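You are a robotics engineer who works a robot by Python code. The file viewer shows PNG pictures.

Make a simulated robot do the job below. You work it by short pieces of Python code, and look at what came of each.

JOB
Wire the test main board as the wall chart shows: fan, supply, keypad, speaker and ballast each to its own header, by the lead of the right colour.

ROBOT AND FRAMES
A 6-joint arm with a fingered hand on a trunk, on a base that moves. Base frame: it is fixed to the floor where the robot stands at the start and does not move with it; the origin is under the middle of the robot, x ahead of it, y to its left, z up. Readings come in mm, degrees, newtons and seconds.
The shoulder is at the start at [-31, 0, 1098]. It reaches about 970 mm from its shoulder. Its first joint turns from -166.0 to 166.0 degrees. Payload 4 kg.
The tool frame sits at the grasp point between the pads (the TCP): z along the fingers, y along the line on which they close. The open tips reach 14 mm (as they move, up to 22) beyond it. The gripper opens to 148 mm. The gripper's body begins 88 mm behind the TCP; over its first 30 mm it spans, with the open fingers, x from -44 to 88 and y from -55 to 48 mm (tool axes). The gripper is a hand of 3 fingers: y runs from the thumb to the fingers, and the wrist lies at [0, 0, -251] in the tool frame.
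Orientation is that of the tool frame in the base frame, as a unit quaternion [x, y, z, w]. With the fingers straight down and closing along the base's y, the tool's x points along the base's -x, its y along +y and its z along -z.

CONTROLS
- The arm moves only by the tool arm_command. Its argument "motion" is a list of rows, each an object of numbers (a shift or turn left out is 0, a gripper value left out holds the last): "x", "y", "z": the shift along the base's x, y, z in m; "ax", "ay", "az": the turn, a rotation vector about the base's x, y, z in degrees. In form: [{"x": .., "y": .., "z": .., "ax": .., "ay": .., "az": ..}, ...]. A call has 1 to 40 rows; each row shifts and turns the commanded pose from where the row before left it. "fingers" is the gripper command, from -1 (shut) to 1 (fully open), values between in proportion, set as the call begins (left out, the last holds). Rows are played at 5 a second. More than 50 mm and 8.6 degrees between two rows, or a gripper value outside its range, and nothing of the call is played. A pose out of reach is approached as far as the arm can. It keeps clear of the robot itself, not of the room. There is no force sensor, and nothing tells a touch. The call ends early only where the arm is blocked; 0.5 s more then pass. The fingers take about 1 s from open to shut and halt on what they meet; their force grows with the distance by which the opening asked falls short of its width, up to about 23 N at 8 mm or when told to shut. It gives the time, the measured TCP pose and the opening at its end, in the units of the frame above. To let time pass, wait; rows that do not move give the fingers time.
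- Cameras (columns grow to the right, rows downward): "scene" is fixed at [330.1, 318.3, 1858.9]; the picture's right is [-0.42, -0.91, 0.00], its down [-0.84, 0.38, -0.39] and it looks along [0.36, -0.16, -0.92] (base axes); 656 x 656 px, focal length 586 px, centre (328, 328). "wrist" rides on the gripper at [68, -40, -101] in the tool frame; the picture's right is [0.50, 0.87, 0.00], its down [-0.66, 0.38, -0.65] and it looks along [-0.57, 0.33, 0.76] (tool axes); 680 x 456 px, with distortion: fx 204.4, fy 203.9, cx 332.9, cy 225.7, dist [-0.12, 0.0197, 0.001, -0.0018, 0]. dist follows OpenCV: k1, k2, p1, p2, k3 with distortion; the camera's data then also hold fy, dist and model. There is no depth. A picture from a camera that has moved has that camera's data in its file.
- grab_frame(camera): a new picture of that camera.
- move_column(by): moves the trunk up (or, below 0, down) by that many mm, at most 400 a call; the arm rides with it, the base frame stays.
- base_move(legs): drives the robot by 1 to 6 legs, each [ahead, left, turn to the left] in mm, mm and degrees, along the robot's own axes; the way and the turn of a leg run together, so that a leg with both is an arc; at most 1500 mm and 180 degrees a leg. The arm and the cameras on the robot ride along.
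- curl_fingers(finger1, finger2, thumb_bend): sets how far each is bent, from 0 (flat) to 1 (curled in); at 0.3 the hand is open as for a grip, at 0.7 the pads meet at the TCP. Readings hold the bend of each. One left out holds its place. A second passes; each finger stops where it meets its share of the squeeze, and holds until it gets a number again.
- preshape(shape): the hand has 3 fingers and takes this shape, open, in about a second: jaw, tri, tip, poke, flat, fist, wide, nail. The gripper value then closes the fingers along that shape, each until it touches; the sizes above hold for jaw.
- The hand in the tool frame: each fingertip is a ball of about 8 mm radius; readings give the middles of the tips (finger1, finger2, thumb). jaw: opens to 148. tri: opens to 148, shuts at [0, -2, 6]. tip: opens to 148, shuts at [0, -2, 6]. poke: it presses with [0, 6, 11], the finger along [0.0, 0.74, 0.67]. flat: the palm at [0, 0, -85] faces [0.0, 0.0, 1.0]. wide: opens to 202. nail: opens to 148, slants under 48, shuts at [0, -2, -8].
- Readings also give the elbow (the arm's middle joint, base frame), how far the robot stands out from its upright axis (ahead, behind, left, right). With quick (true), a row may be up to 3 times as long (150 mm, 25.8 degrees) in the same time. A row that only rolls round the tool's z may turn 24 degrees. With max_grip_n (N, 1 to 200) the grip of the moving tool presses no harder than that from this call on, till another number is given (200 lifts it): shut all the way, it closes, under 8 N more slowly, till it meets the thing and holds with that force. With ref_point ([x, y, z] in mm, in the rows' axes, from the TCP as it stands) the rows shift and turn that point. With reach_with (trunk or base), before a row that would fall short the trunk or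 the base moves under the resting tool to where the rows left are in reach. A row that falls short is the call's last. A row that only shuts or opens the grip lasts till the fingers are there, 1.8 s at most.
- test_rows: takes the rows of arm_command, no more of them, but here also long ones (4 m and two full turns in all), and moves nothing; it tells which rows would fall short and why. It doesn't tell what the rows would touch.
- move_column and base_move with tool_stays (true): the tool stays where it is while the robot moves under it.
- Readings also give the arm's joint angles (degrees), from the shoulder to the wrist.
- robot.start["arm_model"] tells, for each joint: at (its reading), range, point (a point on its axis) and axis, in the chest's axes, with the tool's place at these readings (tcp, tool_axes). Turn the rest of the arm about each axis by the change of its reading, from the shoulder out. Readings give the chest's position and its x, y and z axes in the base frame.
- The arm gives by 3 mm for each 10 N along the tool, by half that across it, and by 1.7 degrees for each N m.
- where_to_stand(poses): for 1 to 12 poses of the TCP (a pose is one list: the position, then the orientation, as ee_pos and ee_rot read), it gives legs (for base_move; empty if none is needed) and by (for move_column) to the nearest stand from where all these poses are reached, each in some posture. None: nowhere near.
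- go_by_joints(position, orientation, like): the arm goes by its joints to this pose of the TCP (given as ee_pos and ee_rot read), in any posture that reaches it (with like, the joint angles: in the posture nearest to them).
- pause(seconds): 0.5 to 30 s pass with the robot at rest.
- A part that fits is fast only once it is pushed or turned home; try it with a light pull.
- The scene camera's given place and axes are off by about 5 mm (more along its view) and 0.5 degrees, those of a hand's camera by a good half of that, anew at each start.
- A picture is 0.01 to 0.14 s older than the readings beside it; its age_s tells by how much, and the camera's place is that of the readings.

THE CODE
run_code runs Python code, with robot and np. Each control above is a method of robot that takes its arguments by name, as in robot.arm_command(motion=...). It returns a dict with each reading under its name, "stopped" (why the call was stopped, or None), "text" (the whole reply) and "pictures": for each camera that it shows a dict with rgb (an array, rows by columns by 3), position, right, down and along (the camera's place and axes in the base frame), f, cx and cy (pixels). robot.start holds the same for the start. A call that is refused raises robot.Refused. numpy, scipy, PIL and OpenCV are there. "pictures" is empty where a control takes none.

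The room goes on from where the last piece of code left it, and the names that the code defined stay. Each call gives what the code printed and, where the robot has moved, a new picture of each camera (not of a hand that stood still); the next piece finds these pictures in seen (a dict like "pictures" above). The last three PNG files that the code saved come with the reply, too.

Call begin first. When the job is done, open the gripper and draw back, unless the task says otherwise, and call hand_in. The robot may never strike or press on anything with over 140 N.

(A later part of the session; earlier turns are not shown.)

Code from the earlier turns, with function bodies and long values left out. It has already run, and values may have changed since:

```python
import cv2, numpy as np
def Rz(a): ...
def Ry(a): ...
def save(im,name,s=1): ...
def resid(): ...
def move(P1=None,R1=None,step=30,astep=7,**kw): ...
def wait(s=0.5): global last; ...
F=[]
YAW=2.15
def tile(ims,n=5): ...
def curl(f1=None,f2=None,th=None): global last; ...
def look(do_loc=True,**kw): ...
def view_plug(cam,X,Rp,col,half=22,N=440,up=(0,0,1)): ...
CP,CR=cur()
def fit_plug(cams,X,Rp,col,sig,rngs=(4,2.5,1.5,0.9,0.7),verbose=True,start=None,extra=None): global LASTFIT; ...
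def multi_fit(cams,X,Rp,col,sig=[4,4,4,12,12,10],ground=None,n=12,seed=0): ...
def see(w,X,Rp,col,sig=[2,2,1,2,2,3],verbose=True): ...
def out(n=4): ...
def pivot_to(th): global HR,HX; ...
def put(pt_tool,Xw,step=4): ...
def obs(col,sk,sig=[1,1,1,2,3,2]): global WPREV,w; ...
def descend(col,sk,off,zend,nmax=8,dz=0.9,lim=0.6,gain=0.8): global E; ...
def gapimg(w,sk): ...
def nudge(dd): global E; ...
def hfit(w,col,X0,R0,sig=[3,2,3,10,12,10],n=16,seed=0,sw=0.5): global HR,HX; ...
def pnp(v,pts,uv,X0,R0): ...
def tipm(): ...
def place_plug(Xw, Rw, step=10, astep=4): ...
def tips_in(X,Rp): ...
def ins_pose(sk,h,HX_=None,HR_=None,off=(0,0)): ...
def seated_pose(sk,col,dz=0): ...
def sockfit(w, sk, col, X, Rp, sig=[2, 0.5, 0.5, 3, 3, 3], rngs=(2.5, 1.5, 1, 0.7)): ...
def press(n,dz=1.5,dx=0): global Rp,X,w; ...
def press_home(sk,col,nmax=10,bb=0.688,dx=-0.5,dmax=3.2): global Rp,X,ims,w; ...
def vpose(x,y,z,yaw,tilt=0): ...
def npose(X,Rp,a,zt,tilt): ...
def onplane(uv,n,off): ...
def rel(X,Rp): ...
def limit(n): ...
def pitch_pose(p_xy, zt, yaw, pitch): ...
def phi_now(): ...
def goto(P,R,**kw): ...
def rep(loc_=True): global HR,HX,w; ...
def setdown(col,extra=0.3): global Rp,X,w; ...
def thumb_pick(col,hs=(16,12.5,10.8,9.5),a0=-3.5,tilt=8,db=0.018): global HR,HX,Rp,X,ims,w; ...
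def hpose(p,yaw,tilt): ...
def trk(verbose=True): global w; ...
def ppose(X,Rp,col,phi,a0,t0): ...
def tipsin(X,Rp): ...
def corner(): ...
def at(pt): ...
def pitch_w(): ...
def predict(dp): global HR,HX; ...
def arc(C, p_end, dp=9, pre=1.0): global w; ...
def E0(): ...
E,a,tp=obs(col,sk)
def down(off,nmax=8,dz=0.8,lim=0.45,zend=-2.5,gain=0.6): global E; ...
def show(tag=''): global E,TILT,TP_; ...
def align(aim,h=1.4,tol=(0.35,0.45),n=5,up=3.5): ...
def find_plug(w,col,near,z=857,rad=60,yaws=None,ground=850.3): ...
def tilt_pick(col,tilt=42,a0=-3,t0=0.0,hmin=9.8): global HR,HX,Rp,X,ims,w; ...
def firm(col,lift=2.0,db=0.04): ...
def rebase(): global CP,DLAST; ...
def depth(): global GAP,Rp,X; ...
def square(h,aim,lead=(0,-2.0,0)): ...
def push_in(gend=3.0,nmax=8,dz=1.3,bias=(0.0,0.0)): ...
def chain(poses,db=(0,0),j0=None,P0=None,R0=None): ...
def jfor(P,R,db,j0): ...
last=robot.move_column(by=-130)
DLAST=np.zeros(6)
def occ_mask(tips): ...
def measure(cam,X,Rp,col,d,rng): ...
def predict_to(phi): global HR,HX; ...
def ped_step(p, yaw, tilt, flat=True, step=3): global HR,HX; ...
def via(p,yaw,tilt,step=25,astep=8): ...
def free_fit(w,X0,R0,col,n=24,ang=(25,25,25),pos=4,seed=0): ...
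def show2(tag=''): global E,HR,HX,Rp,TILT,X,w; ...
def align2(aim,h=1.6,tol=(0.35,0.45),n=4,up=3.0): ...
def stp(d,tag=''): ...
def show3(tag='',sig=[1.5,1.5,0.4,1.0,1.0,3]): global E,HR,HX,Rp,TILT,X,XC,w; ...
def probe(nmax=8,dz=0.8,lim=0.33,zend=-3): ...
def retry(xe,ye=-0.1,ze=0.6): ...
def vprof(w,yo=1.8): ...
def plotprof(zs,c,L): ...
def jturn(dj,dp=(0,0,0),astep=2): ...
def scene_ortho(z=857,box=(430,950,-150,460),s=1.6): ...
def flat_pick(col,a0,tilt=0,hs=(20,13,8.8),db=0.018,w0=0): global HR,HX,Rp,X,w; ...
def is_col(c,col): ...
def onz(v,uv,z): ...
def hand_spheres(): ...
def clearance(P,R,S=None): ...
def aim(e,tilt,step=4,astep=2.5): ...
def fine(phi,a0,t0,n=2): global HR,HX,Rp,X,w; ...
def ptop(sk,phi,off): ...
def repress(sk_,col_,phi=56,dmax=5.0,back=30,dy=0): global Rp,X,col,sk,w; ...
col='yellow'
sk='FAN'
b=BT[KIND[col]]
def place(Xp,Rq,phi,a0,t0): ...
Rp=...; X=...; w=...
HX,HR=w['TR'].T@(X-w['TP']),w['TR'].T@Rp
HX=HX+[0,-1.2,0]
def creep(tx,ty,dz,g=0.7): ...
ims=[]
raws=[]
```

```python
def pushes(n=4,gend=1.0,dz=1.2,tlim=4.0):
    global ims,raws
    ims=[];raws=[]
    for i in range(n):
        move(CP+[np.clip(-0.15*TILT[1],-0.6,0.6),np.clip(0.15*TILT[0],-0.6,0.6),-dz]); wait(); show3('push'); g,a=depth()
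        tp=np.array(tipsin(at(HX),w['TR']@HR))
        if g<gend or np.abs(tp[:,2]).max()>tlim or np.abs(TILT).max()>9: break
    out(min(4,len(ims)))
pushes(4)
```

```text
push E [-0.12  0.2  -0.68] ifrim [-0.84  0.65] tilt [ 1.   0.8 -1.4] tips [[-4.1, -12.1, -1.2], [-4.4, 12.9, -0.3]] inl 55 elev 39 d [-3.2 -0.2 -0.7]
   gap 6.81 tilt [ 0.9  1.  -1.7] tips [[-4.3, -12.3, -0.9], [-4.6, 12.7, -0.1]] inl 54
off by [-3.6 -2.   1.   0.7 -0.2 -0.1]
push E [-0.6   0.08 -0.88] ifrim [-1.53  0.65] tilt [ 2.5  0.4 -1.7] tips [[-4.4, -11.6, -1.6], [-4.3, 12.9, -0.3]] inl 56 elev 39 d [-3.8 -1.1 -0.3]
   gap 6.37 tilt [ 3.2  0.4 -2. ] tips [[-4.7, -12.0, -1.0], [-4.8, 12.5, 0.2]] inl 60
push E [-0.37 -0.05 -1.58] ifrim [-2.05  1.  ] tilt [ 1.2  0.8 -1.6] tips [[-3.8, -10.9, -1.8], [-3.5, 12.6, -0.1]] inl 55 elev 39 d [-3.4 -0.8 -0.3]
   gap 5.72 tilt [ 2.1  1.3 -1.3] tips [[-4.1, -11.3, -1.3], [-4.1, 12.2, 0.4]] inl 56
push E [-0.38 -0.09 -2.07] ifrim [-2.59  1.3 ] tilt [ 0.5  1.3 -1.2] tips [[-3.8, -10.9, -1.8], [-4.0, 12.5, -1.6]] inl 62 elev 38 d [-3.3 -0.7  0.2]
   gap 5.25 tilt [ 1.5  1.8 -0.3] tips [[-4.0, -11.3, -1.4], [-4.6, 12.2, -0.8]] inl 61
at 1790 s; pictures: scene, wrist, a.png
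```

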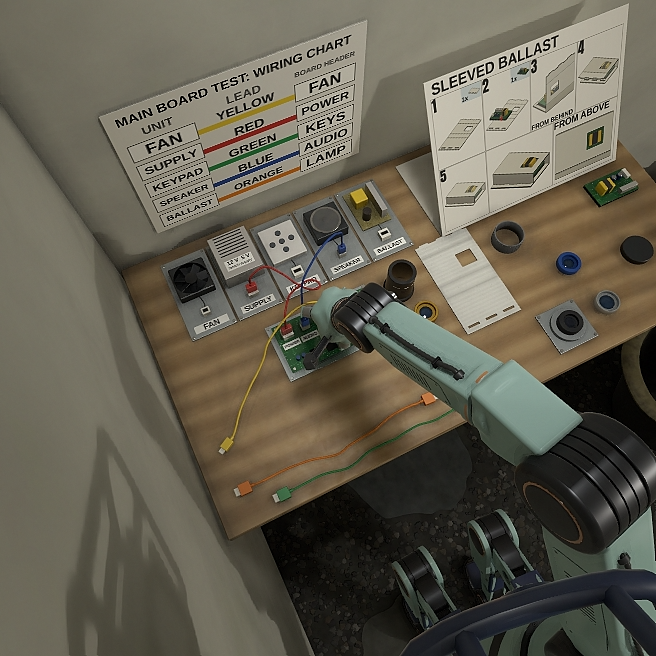

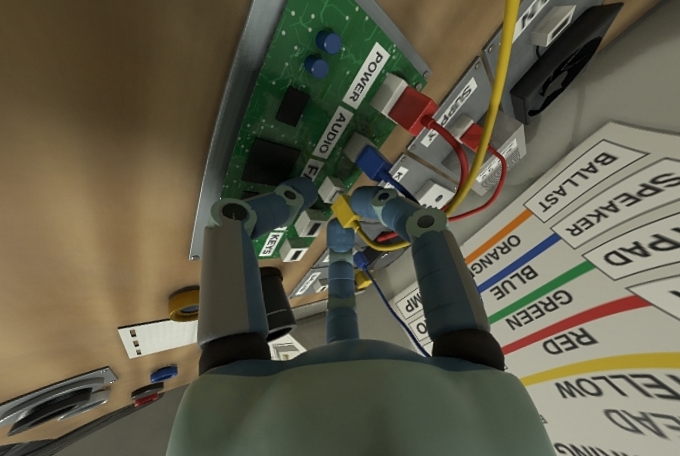

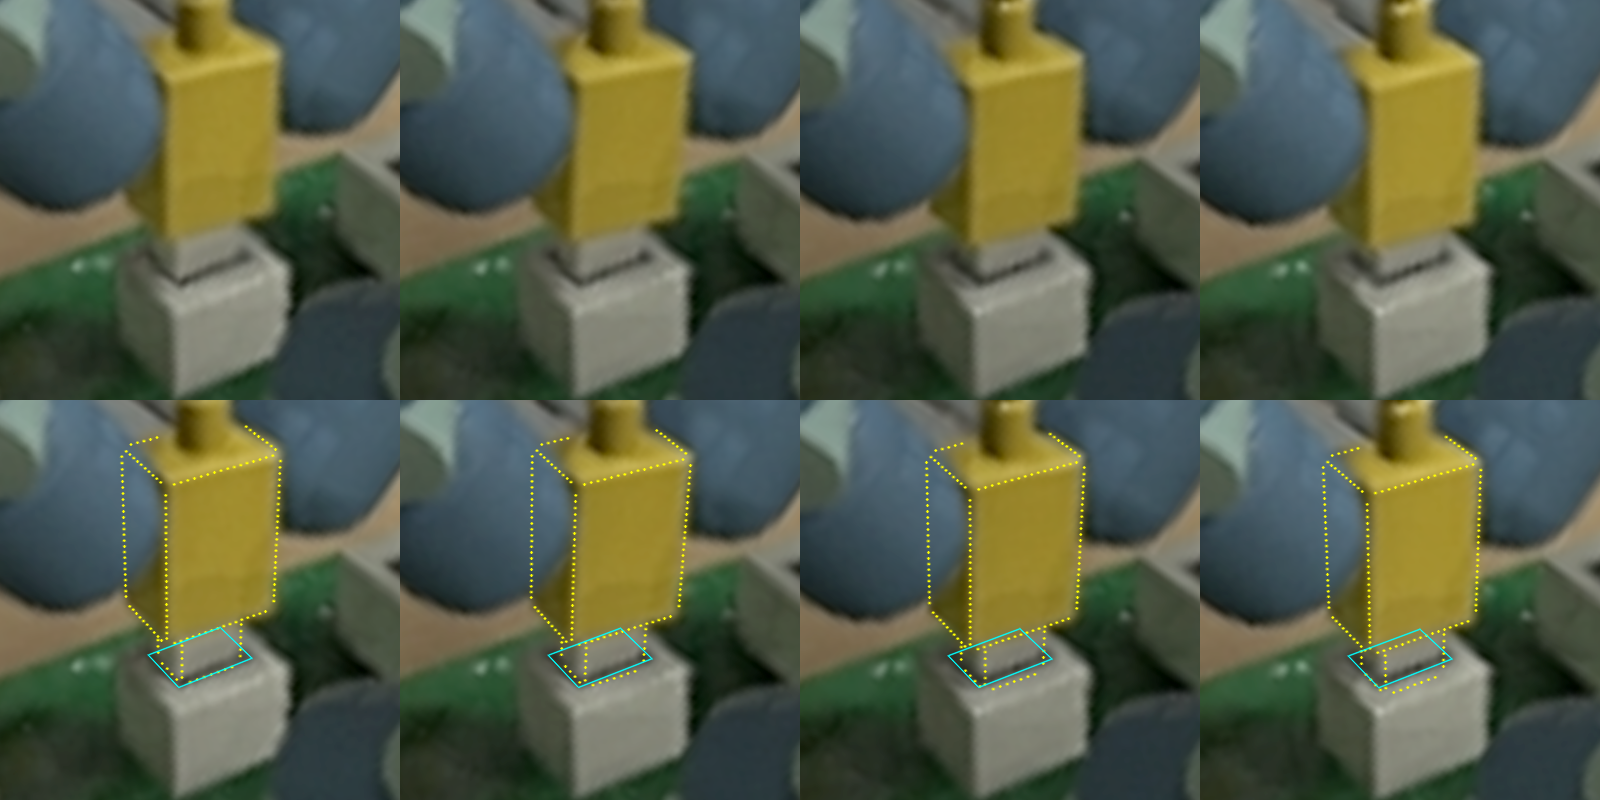

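```python
pushes(4)
```

```text
push E [-0.5  -0.08 -2.36] ifrim [-3.03  1.5 ] tilt [ 1.   1.4 -1.1] tips [[-3.5, -10.9, -1.7], [-3.9, 12.5, -1.5]] inl 60 elev 38 d [-3.3 -1.   0.9]
   gap 4.98 tilt [ 2.2  1.7 -0.7] tips [[-3.6, -11.4, -1.2], [-4.5, 12.1, -0.8]] inl 61
push E [-0.49 -0.04 -2.52] ifrim [-3.2   1.65] tilt [ 1.7  1.  -1.1] tips [[-3.3, -11.0, -1.5], [-3.9, 12.5, -1.3]] inl 60 elev 38 d [-3.3 -1.3  1.9]
   gap 4.89 tilt [ 2.5  0.9 -0.8] tips [[-3.4, -11.3, -1.2], [-4.4, 12.2, -0.8]] inl 61
off by [-2.4 -2.4  3.   0.2 -0.4 -0. ]
push E [-0.56  0.1  -3.01] ifrim [-3.85  2.14] tilt [ 1.5  1.2 -1. ] tips [[-3.7, -11.2, -1.7], [-3.2, 12.3, -1.1]] inl 63 elev 38 d [-3.3 -1.2  1.9]
   gap 4.21 tilt [ 2.5  1.7 -0.4] tips [[-4.0, -11.7, -1.2], [-3.9, 11.9, -0.3]] inl 62
off by [-2.3 -3.4  1.4  0.2 -0.3 -0. ]
push E [-1.45  0.5  -5.95] ifrim [-7.84  4.45] tilt [ 2.7  1.7 -1. ] tips [[-3.1, -11.1, -1.6], [-4.2, 12.4, -1.2]] inl 50 elev 38 d [-3.8 -1.6  0.8]
   gap 1.09 tilt [ 4.3  1.2 -0.7] tips [[-3.3, -12.0, -0.6], [-5.1, 11.5, -0.0]] inl 53
at 1794 s; pictures: scene, wrist, a.png
```

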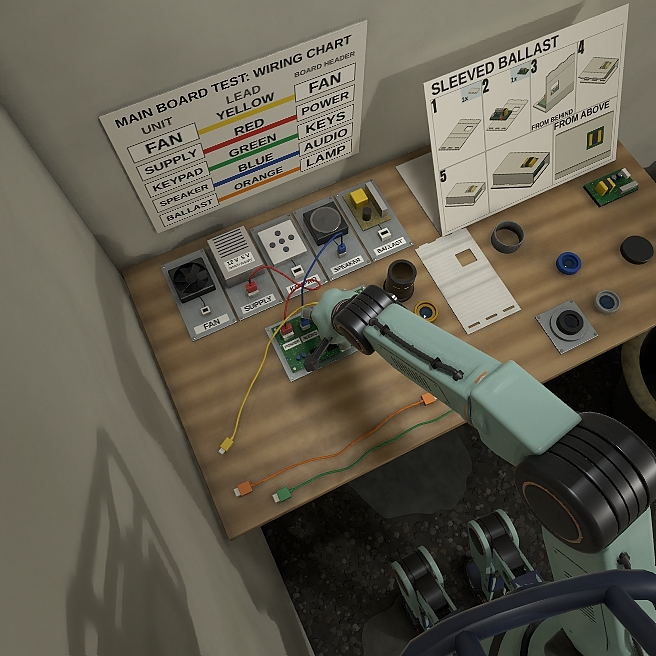

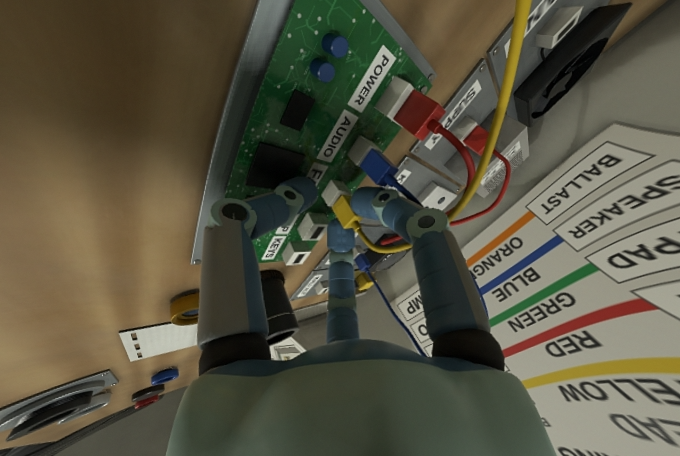

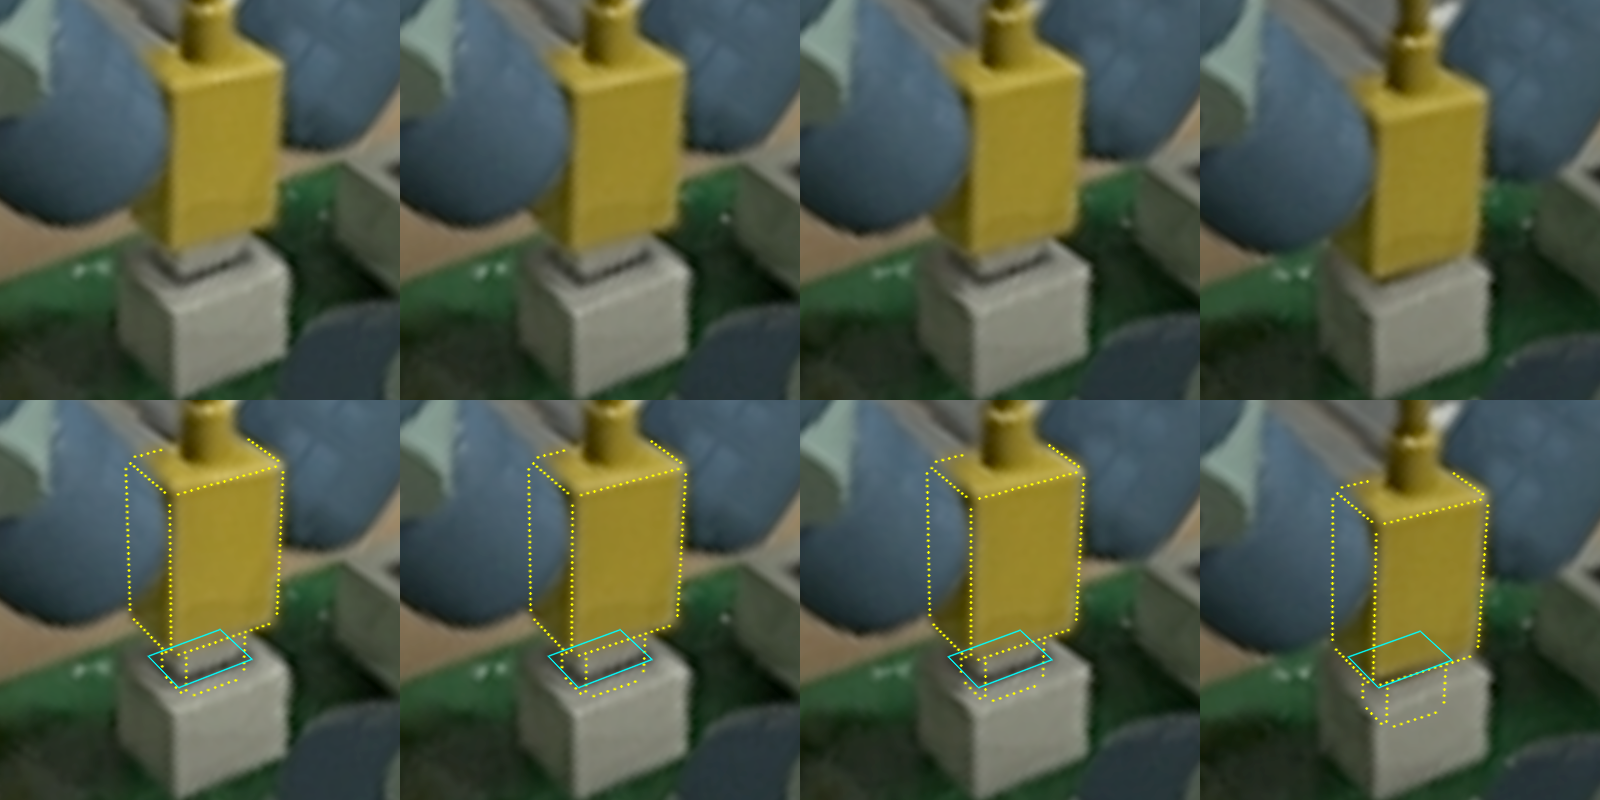

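```python
move(CP+[0,0,3.0]); wait(); curl(b-0.008,b-0.008,0.6); wait(); w=look(verbose=False,skip=('s'+sk,)); X,Rp,gap,a=sockfit(w,sk,col,X,Rp,sig=[2,1,1,3,3,3]); print(gap,a,LASTFIT['inl'],last['fingertips'][:2])
for f in F:
    if f['name']=='s'+sk: f['off']=True
press_home(sk,col,dmax=5.5)
```

```text
off by [-2.4 -3.  -1.3  0.2 -0.1 -0.1]
0.9152865957546048 [ 3.45  1.18 -1.4 ] 71 [[13.5, 8.8, 5.3], [-16.4, 10.0, 7.6]]
[0.68, 0.68, 0.6] [[9.6, 5.9, 5.7], [-10.5, 6.5, 6.3]] [-0.3 -1.2  9.9]
gap 0.31 tilt [2.  2.2 0.7] inl 58 d [-2.8 -0.1 -1.9]
gap 0.36 tilt [1.8 2.7 1.3] inl 61 d [-2.9 -0.1 -1.4]
gap 0.19 tilt [1.8 2.7 1.4] inl 58 d [-3.  -0.  -0.9]
gap 0.12 tilt [2.  5.2 2. ] inl 49 d [-2.9  0.3  0.7]
gap 0.27 tilt [6.8 2.1 2.8] inl 52 d [-3.5  0.2  0.5]
gap 0.15 tilt [7.9 3.2 2.7] inl 56 d [-3.4  0.3  1. ]
off by [-3.6 -0.7  2.7  0.2 -0.4 -0. ]
gap 0.09 tilt [8.4 3.  2.4] inl 54 d [-3.4  0.2  2.1]
off by [-3.3 -2.1  4.8  0.3 -0.5 -0.1]
gap -0.15 tilt [6.6 3.1 2.5] inl 56 d [-3.2 -0.3  4.9]
released: gap -0.59 [4.  4.2 2.3]
at 1814 s; pictures: scene, wrist, a.png
```

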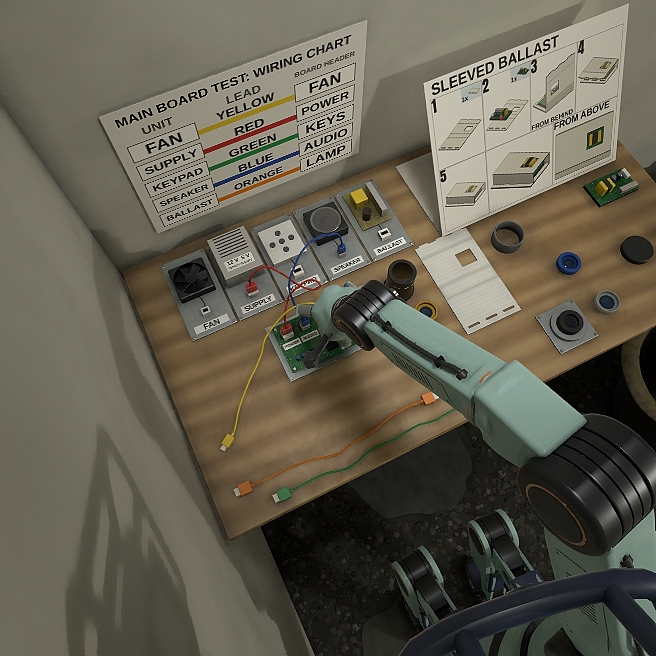

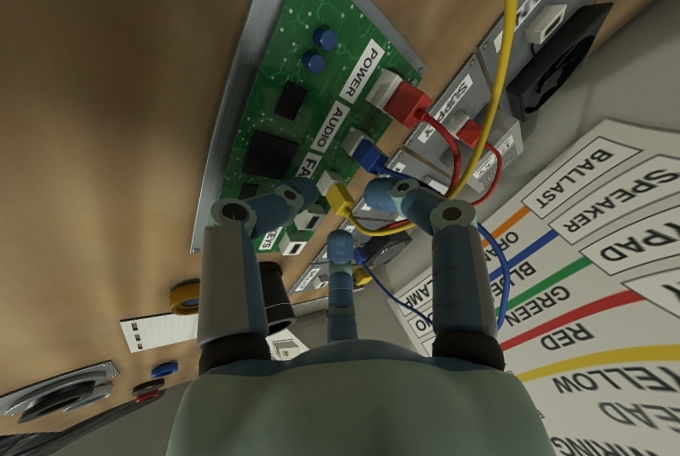

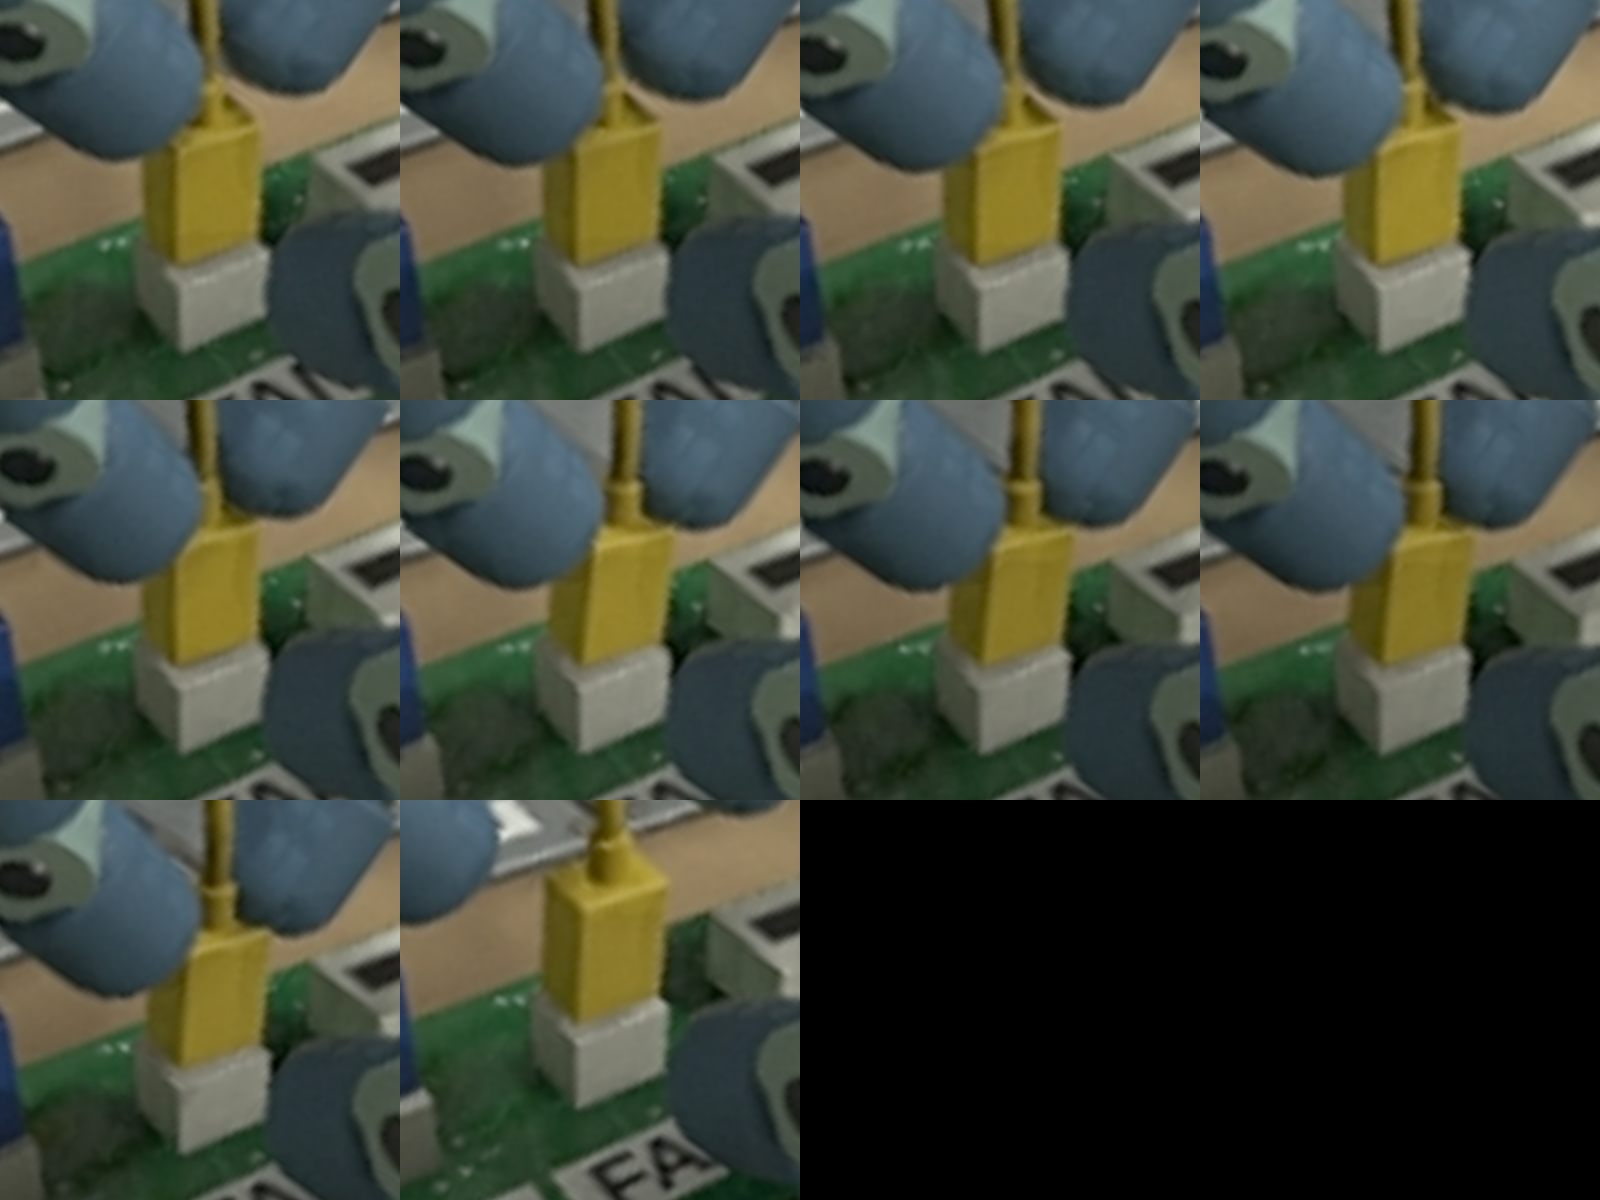

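```python
curl(0.65,0.65,0.6); move(CP+[-35,-3,8],step=8); move(CP+[-50,-20,25]); wait(); w=look()
X,Rp=find_plug(w,col,(580,385),rad=70)
save(scene_ortho(),'a.png'); save(view_plug(w['cam'],X,Rp,col,40,440),'b.png')
```

```text
loc [ 0.03  1.7  -0.37  0.04  0.01 -0.03] inl 2 / 2 med 0.17
multi [650.  455.  855.6] [0.  1.8 1.2] (0, 0) lowest 850.3
at 1817 s; pictures: scene, wrist, a.png, b.png
```

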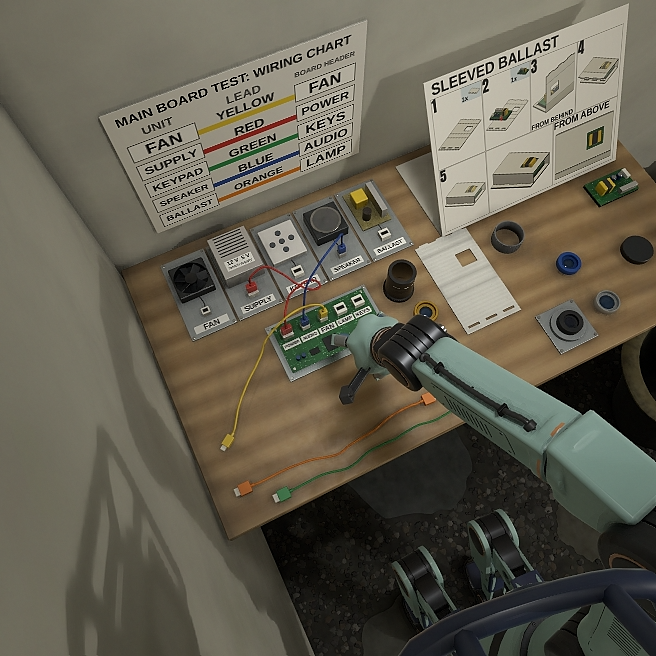

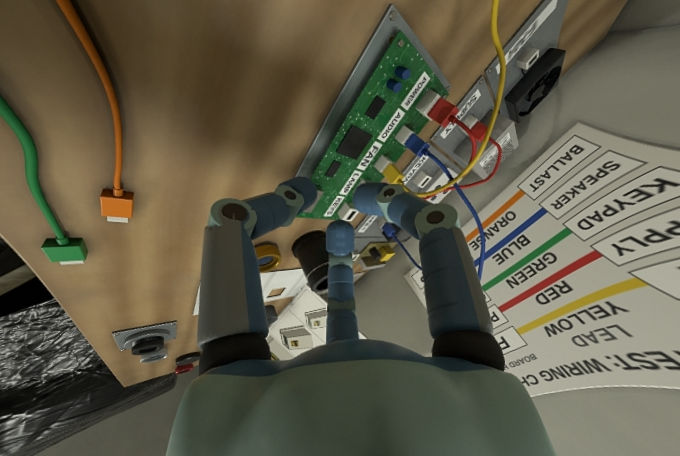

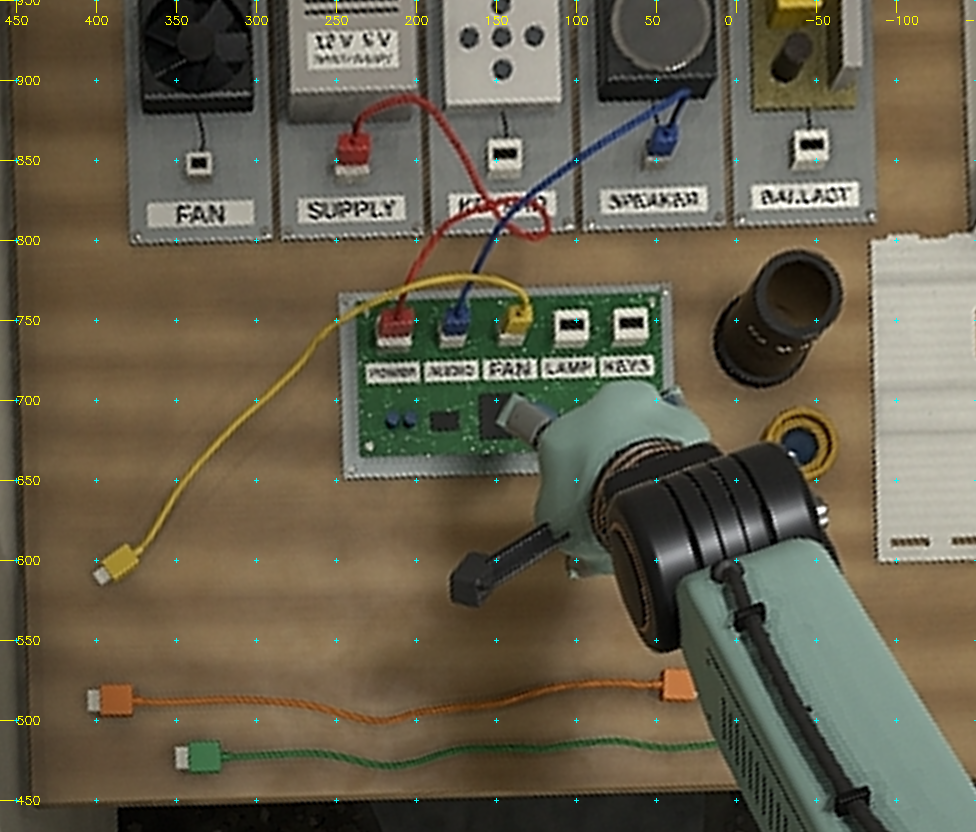

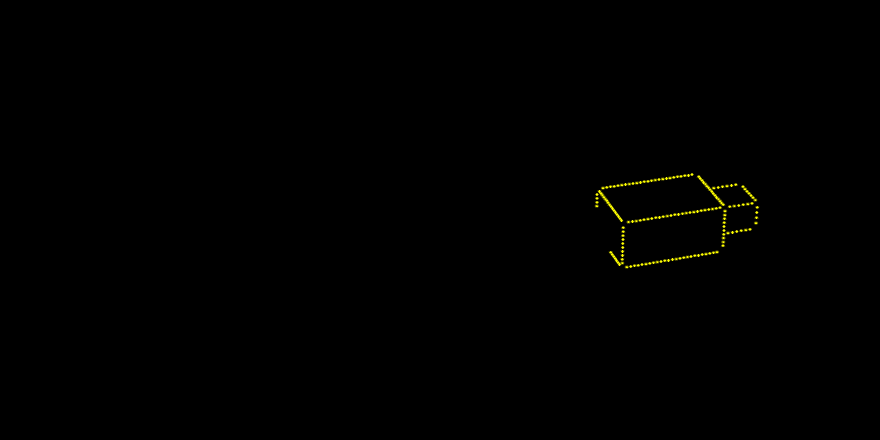

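```python
chain([('m1',hpose((600,200,970),170,-10)),('m2',hpose((590,300,950),140,15)),('hover',hpose((592,383,895),127,30)),('p25',hpose((592,383,860),127,25)),('p35',hpose((592,383,860),127,35)),('p42',hpose((592,383,860),127,42))])
```

```text
m1             [-24.   9.   0.  91. -12.  61.  39.] e0.0 wall 146
m2             [-25.  26.   0.  67.   9.  82.  64.] e0.0 wall 62
hover          [-25.  36.   0.  63.  25.  78.  72.] e0.0 wall 15
p25            [-27.  36.   0.  66.  20.  72.  73.] e0.0 wall 6
p35            [-23.  39.   0.  65.  30.  77.  67.] e0.0 wall 24
p42            [-21.  41.   0.  63.  37.  80.  63.] e0.0 wall 31
at 1817 s; pictures: none, as the robot has not moved
```

```python
curl(b-0.022,b-0.022,0.6)
via((600,200,975),170,-10); via((585,300,960),140,15); via((592,378,900),127,36); wait(); w=look()
X,Rp=find_plug(w,col,(592,383),rad=35,yaws=[107,127,147])
save(view_plug(w['cam'],X,Rp,col,30,440),'b.png'); print(clearance(CP,CR))
```

```text
no features
multi [582.9 395.  855.5] [114.1  -2.3  -1.3] (8, 12) lowest 850.2
{'wall': np.float64(28.534960238432063), 'back': np.float64(236.07682916857357), 'tube': np.float64(233.9696854820407), 'ring': np.float64(282.40160227823964), 'supply': np.float64(207.00887681098152), 'sign': np.float64(339.27182756414504)}
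at 1823 s; pictures: scene, wrist, b.png
```

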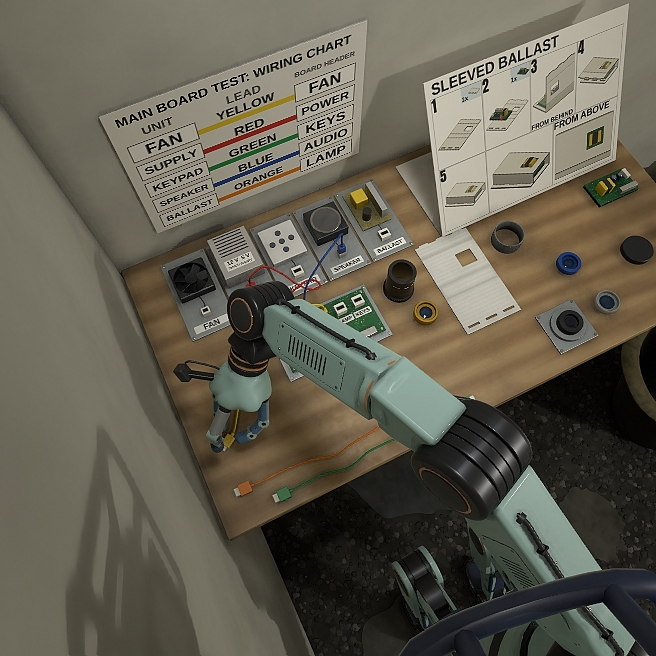

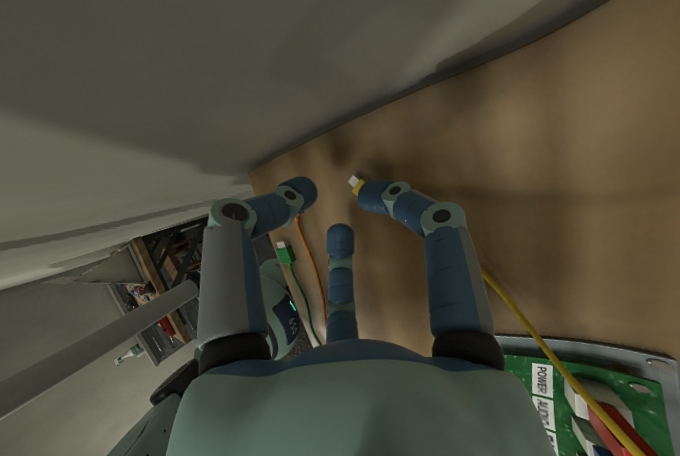

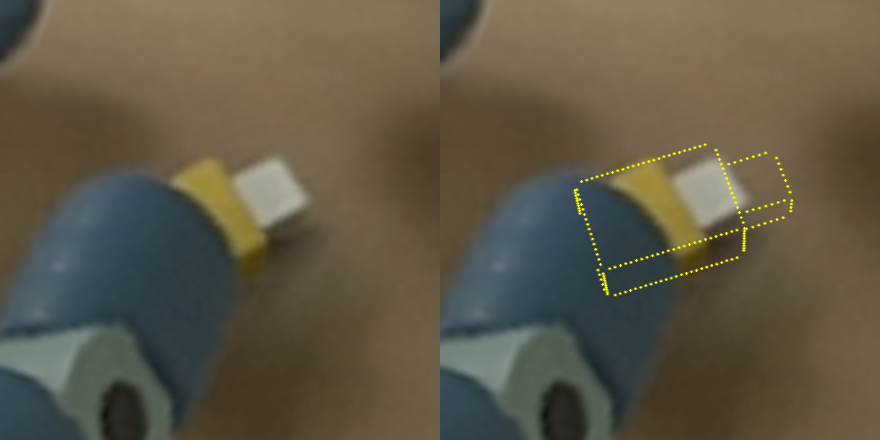

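```python
via((592,381,875),127,36,step=8); wait(); w=look()
X,Rp=find_plug(w,col,(590,385),rad=30,yaws=[112,127,142])
save(view_plug(w['cam'],X,Rp,col,30,440),'b.png'); print(clearance(CP,CR)['wall'],resid().round(1),tipsin(X,Rp))
```

```text
no features
multi [587.1 389.2 856.4] [124.8  -2.8   1.6] (53, 68) lowest 850.9
25.534960238432063 [-2.4 -0.5 -0.9  0.  -0.1 -0.1] [[-8.4, -16.9, 19.5], [-9.0, 19.1, 18.6]]
at 1824 s; pictures: scene, wrist, b.png
```

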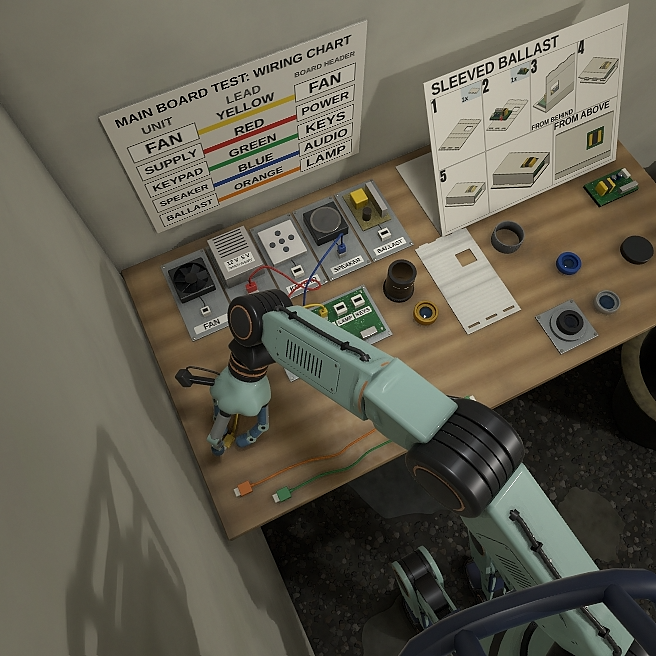

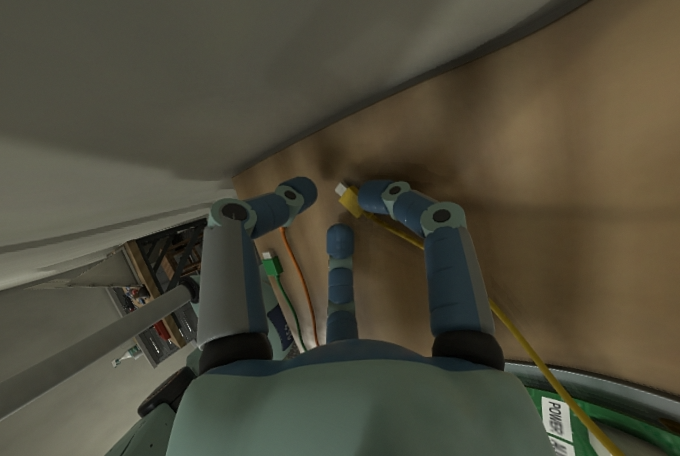

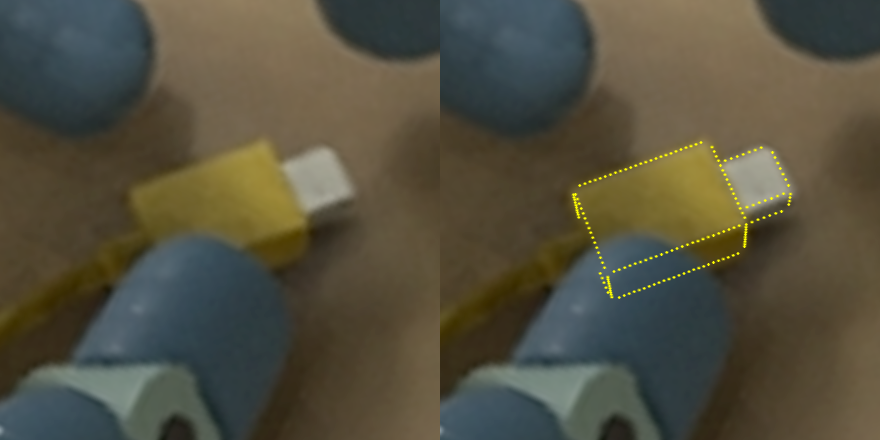

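```python
print(DLAST); ims=[]; flat_pick(col,-3.0,tilt=31,hs=(18,12,9.4))
print(resid().round(1),clearance(CP,CR)['wall'],last['fingertips'][:2])
save(tile(ims,3),'a.png'); save(view_plug(w['cam'],X,Rp,col,30,440),'b.png')
```

```text
[-3.16 -0.32  4.88  0.18 -0.45  0.02]
18 [587.6 389.1 856.6] [124.9  -2.5   1.3] 46 [[-4.1, -17.1, 11.8], [-3.2, 18.9, 10.9]] 0 [-3.2 -0.3  4.9]
12 [590.2 389.2 857. ] [124.9  -2.2   0.9] 53 [[-2.7, -15.9, 5.1], [-2.4, 19.4, 4.8]] 0 [-3.2 -0.3  4.9]
off by [-3.2 -2.9  2.9  0.3 -0.  -0.6]
9.4 [591.7 389.9 856.4] [125.8  -1.3   0.3] 60 [[-4.5, -16.0, 4.4], [-3.4, 19.2, 3.6]] 0 [-3.2 -0.3  4.9]
[-3.7 -2.7  4.9  0.3 -0.  -0.6] 14.730968923238379 [[17.7, 9.8, 4.6], [-17.5, 9.5, 5.1]]
at 1828 s; pictures: scene, wrist, a.png, b.png
```

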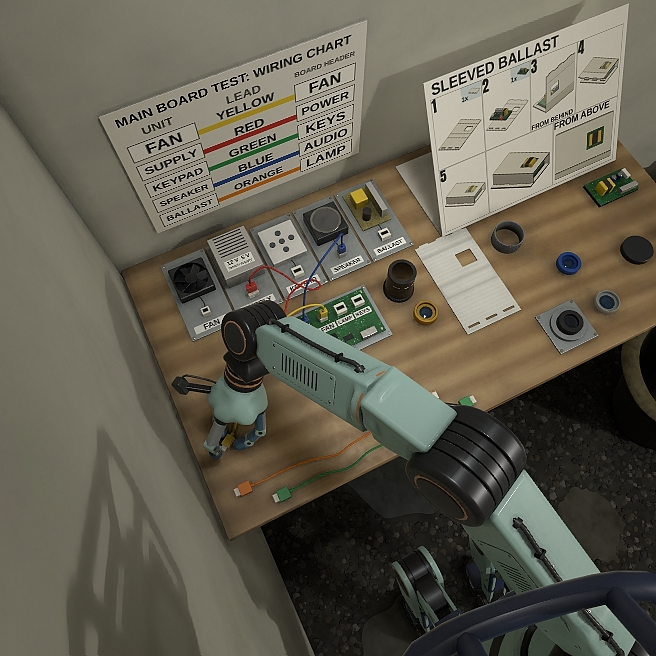

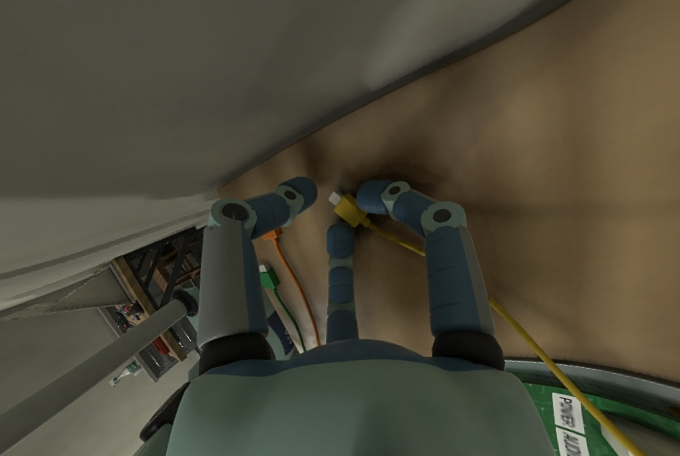

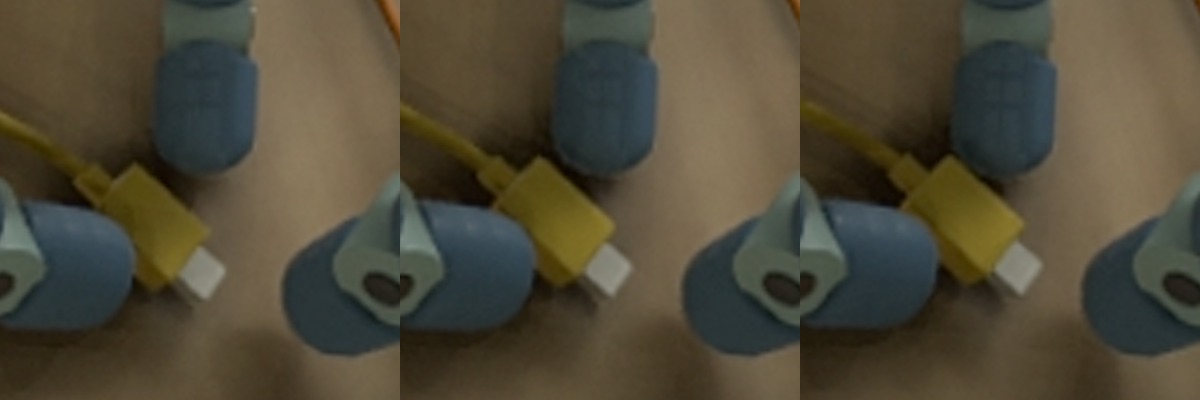

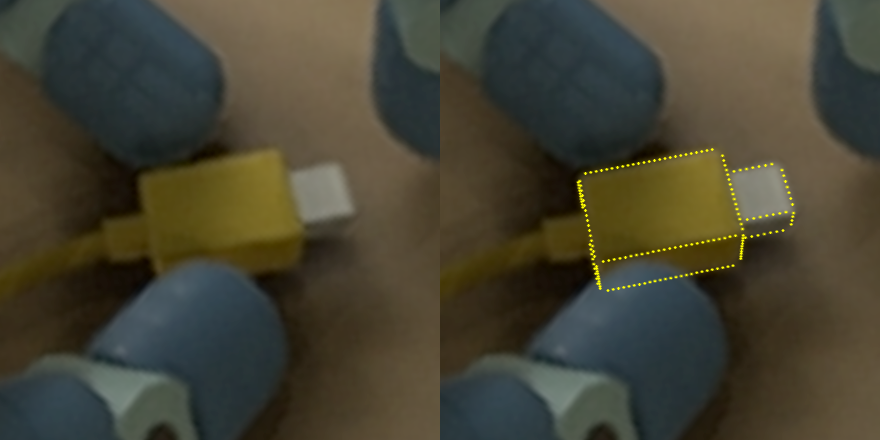

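```python
move(CP+[0,0,7]); wait(); print(resid().round(1)); DLAST=np.array([-2.5,-1.0,-1.2,0.1,0,-0.1]); w=look(verbose=False)
X,Rp=multi_fit(w['cam'],np.array([589,389,855.4]),Rz(125)@Ry(-2),col,sig=[3,3,1,2,3,4],ground=850.3,n=8); print(tipsin(X,Rp),at(tipm()).round(1),last['fingertips'][:2])
curl(b-0.008,b-0.008,0.6); wait(); w=look(verbose=False)
tgt=X+Rp@[-3.5,0,0]; tgt[2]=858.7; put(tipm(),tgt,step=2); w=look(verbose=False); X,Rp=see(w,X,Rp,col); print(tipsin(X,Rp),resid().round(1),last['fingertips'][:2])
HX,HR=w['TR'].T@(X-w['TP']),w['TR'].T@Rp
save(view_plug(w['cam'],X,Rp,col,30,440),'b.png')
```

```text
[-2.3 -1.8 -0.4  0.2 -0.1 -0.3]
multi [589.4 390.3 855. ] [126.2  -0.3  -0.4] (54, 63) lowest 850.1
[[-3.8, -16.1, 5.7], [-3.2, 19.1, 4.9]] [590.3 386.6 860.2] [[16.8, 7.7, 5.2], [-18.4, 8.5, 6.0]]
  see [589.3 390.4 854.7] [126.9  -0.4  -0.6] 57 60
[[-3.6, -17.3, 3.5], [-3.4, 15.7, 3.9]] [-1.4 -1.9 -1.1  0.2 -0.  -0.3] [[16.4, 8.9, 6.2], [-16.6, 9.7, 5.7]]
at 1832 s; pictures: scene, wrist, b.png
```

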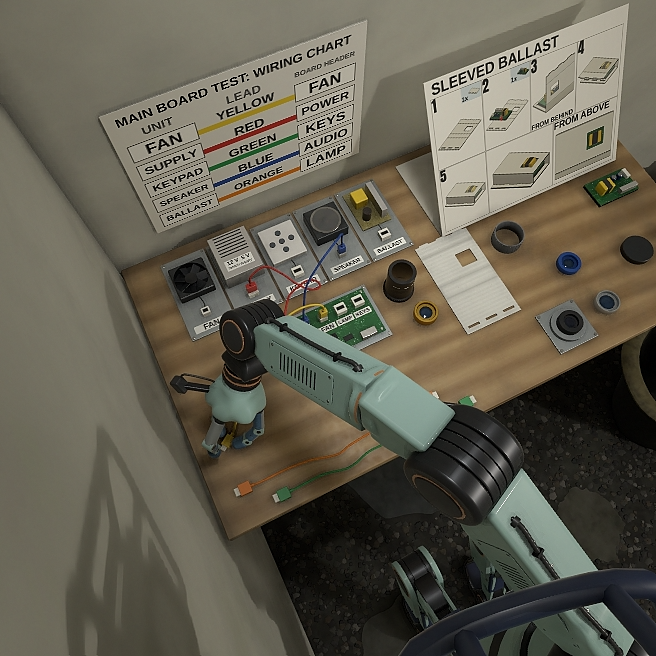

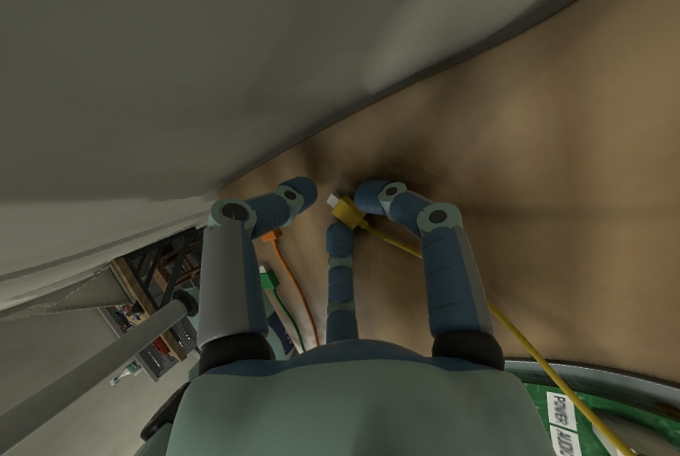

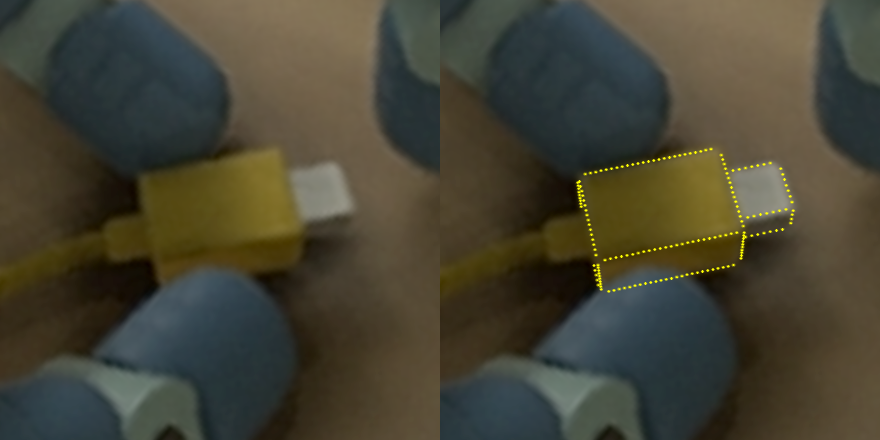

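```python
ims=[]; move(CP+[0,0,-1.0]); wait(); print(resid().round(1))
curl(b+0.014,b+0.014,0.6); wait(); trk(); print(last['bend'],last['fingertips'][:2])
move(CP+[0,0,6],step=3); wait(); trk()
move(CP+[0,-10,15],step=6); wait(); trk()
save(tile(ims,3),'a.png')
```

```text
[-0.8 -1.1 -0.4  0.2 -0.  -0.3]
  X [-1.   9.1  5. ] phi 31.9 w [-1.    0.   -0.01] inl 43 / 61 tips [[-3.1, -14.6, -0.4], [3.1, 13.6, 0.6]]
[0.65, 0.66, 0.6] [[13.6, 11.9, 3.9], [-14.6, 6.2, 6.0]]
  X [-3.4  9.5  5.4] phi 4.5 w [-1.   -0.02 -0.01] inl 8 / 11 tips [[-4.9, -11.0, 3.4], [3.2, 11.3, -0.5]]
off by [-4.3 -1.1 -0.9  0.2 -0.  -0.3]
  X [-3.5  9.   4.9] phi -25.7 w [-1.   -0.02 -0.02] inl 1 / 1 tips [[-3.1, -11.1, 5.2], [1.8, 11.1, -2.3]]
at 1841 s; pictures: scene, wrist, a.png
```

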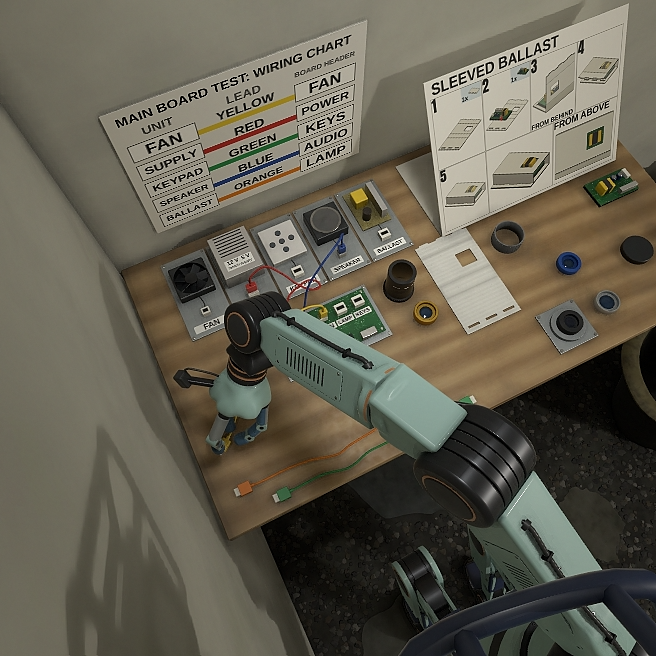

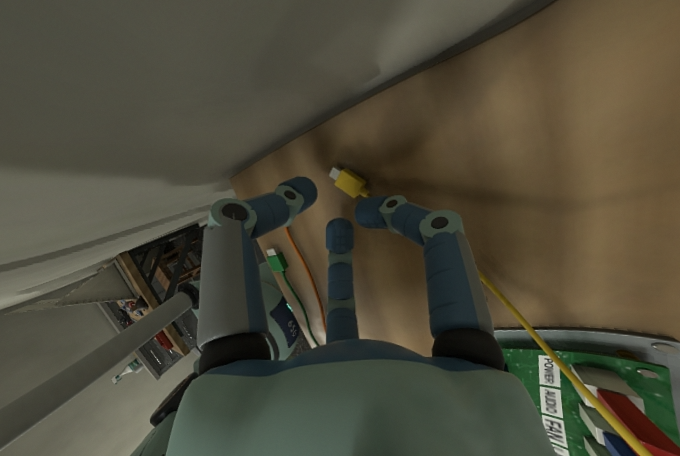

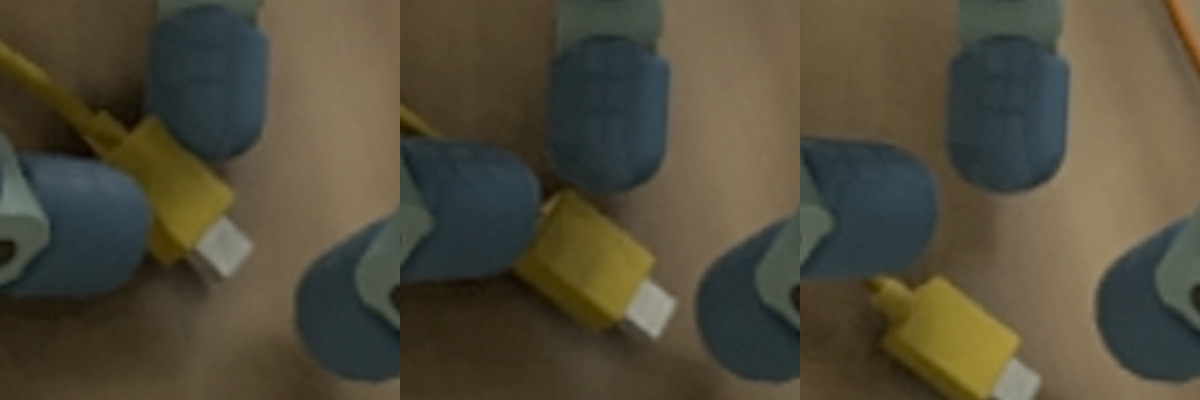

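```python
print(last['bend'],last['fingertips'])
curl(b-0.022,b-0.022,0.6); wait(); print(last['bend'],last['fingertips']); w=look(verbose=False)
X,Rp=find_plug(w,col,(588,392),rad=30,yaws=[112,127,142]); print(tipsin(X,Rp),resid().round(1))
save(view_plug(w['cam'],X,Rp,col,30,440),'b.png')
```

```text
[0.68, 0.66, 0.6] [[7.6, 14.3, 1.8], [-14.6, 6.2, 6.0], [-0.7, -27.3, 6.2]]
[0.63, 0.63, 0.6] [[17.5, 9.8, 6.3], [-17.5, 11.8, 5.6], [-0.7, -27.3, 6.2]]
multi [586.  398.2 854.9] [131.2   0.9  -0.4] (74, 81) lowest 849.9
[[-20.6, -7.4, 22.6], [-18.8, 27.6, 22.5]] [-4.7 -1.4 -0.8  0.2 -0.  -0.3]
at 1843 s; pictures: scene, wrist, b.png
```

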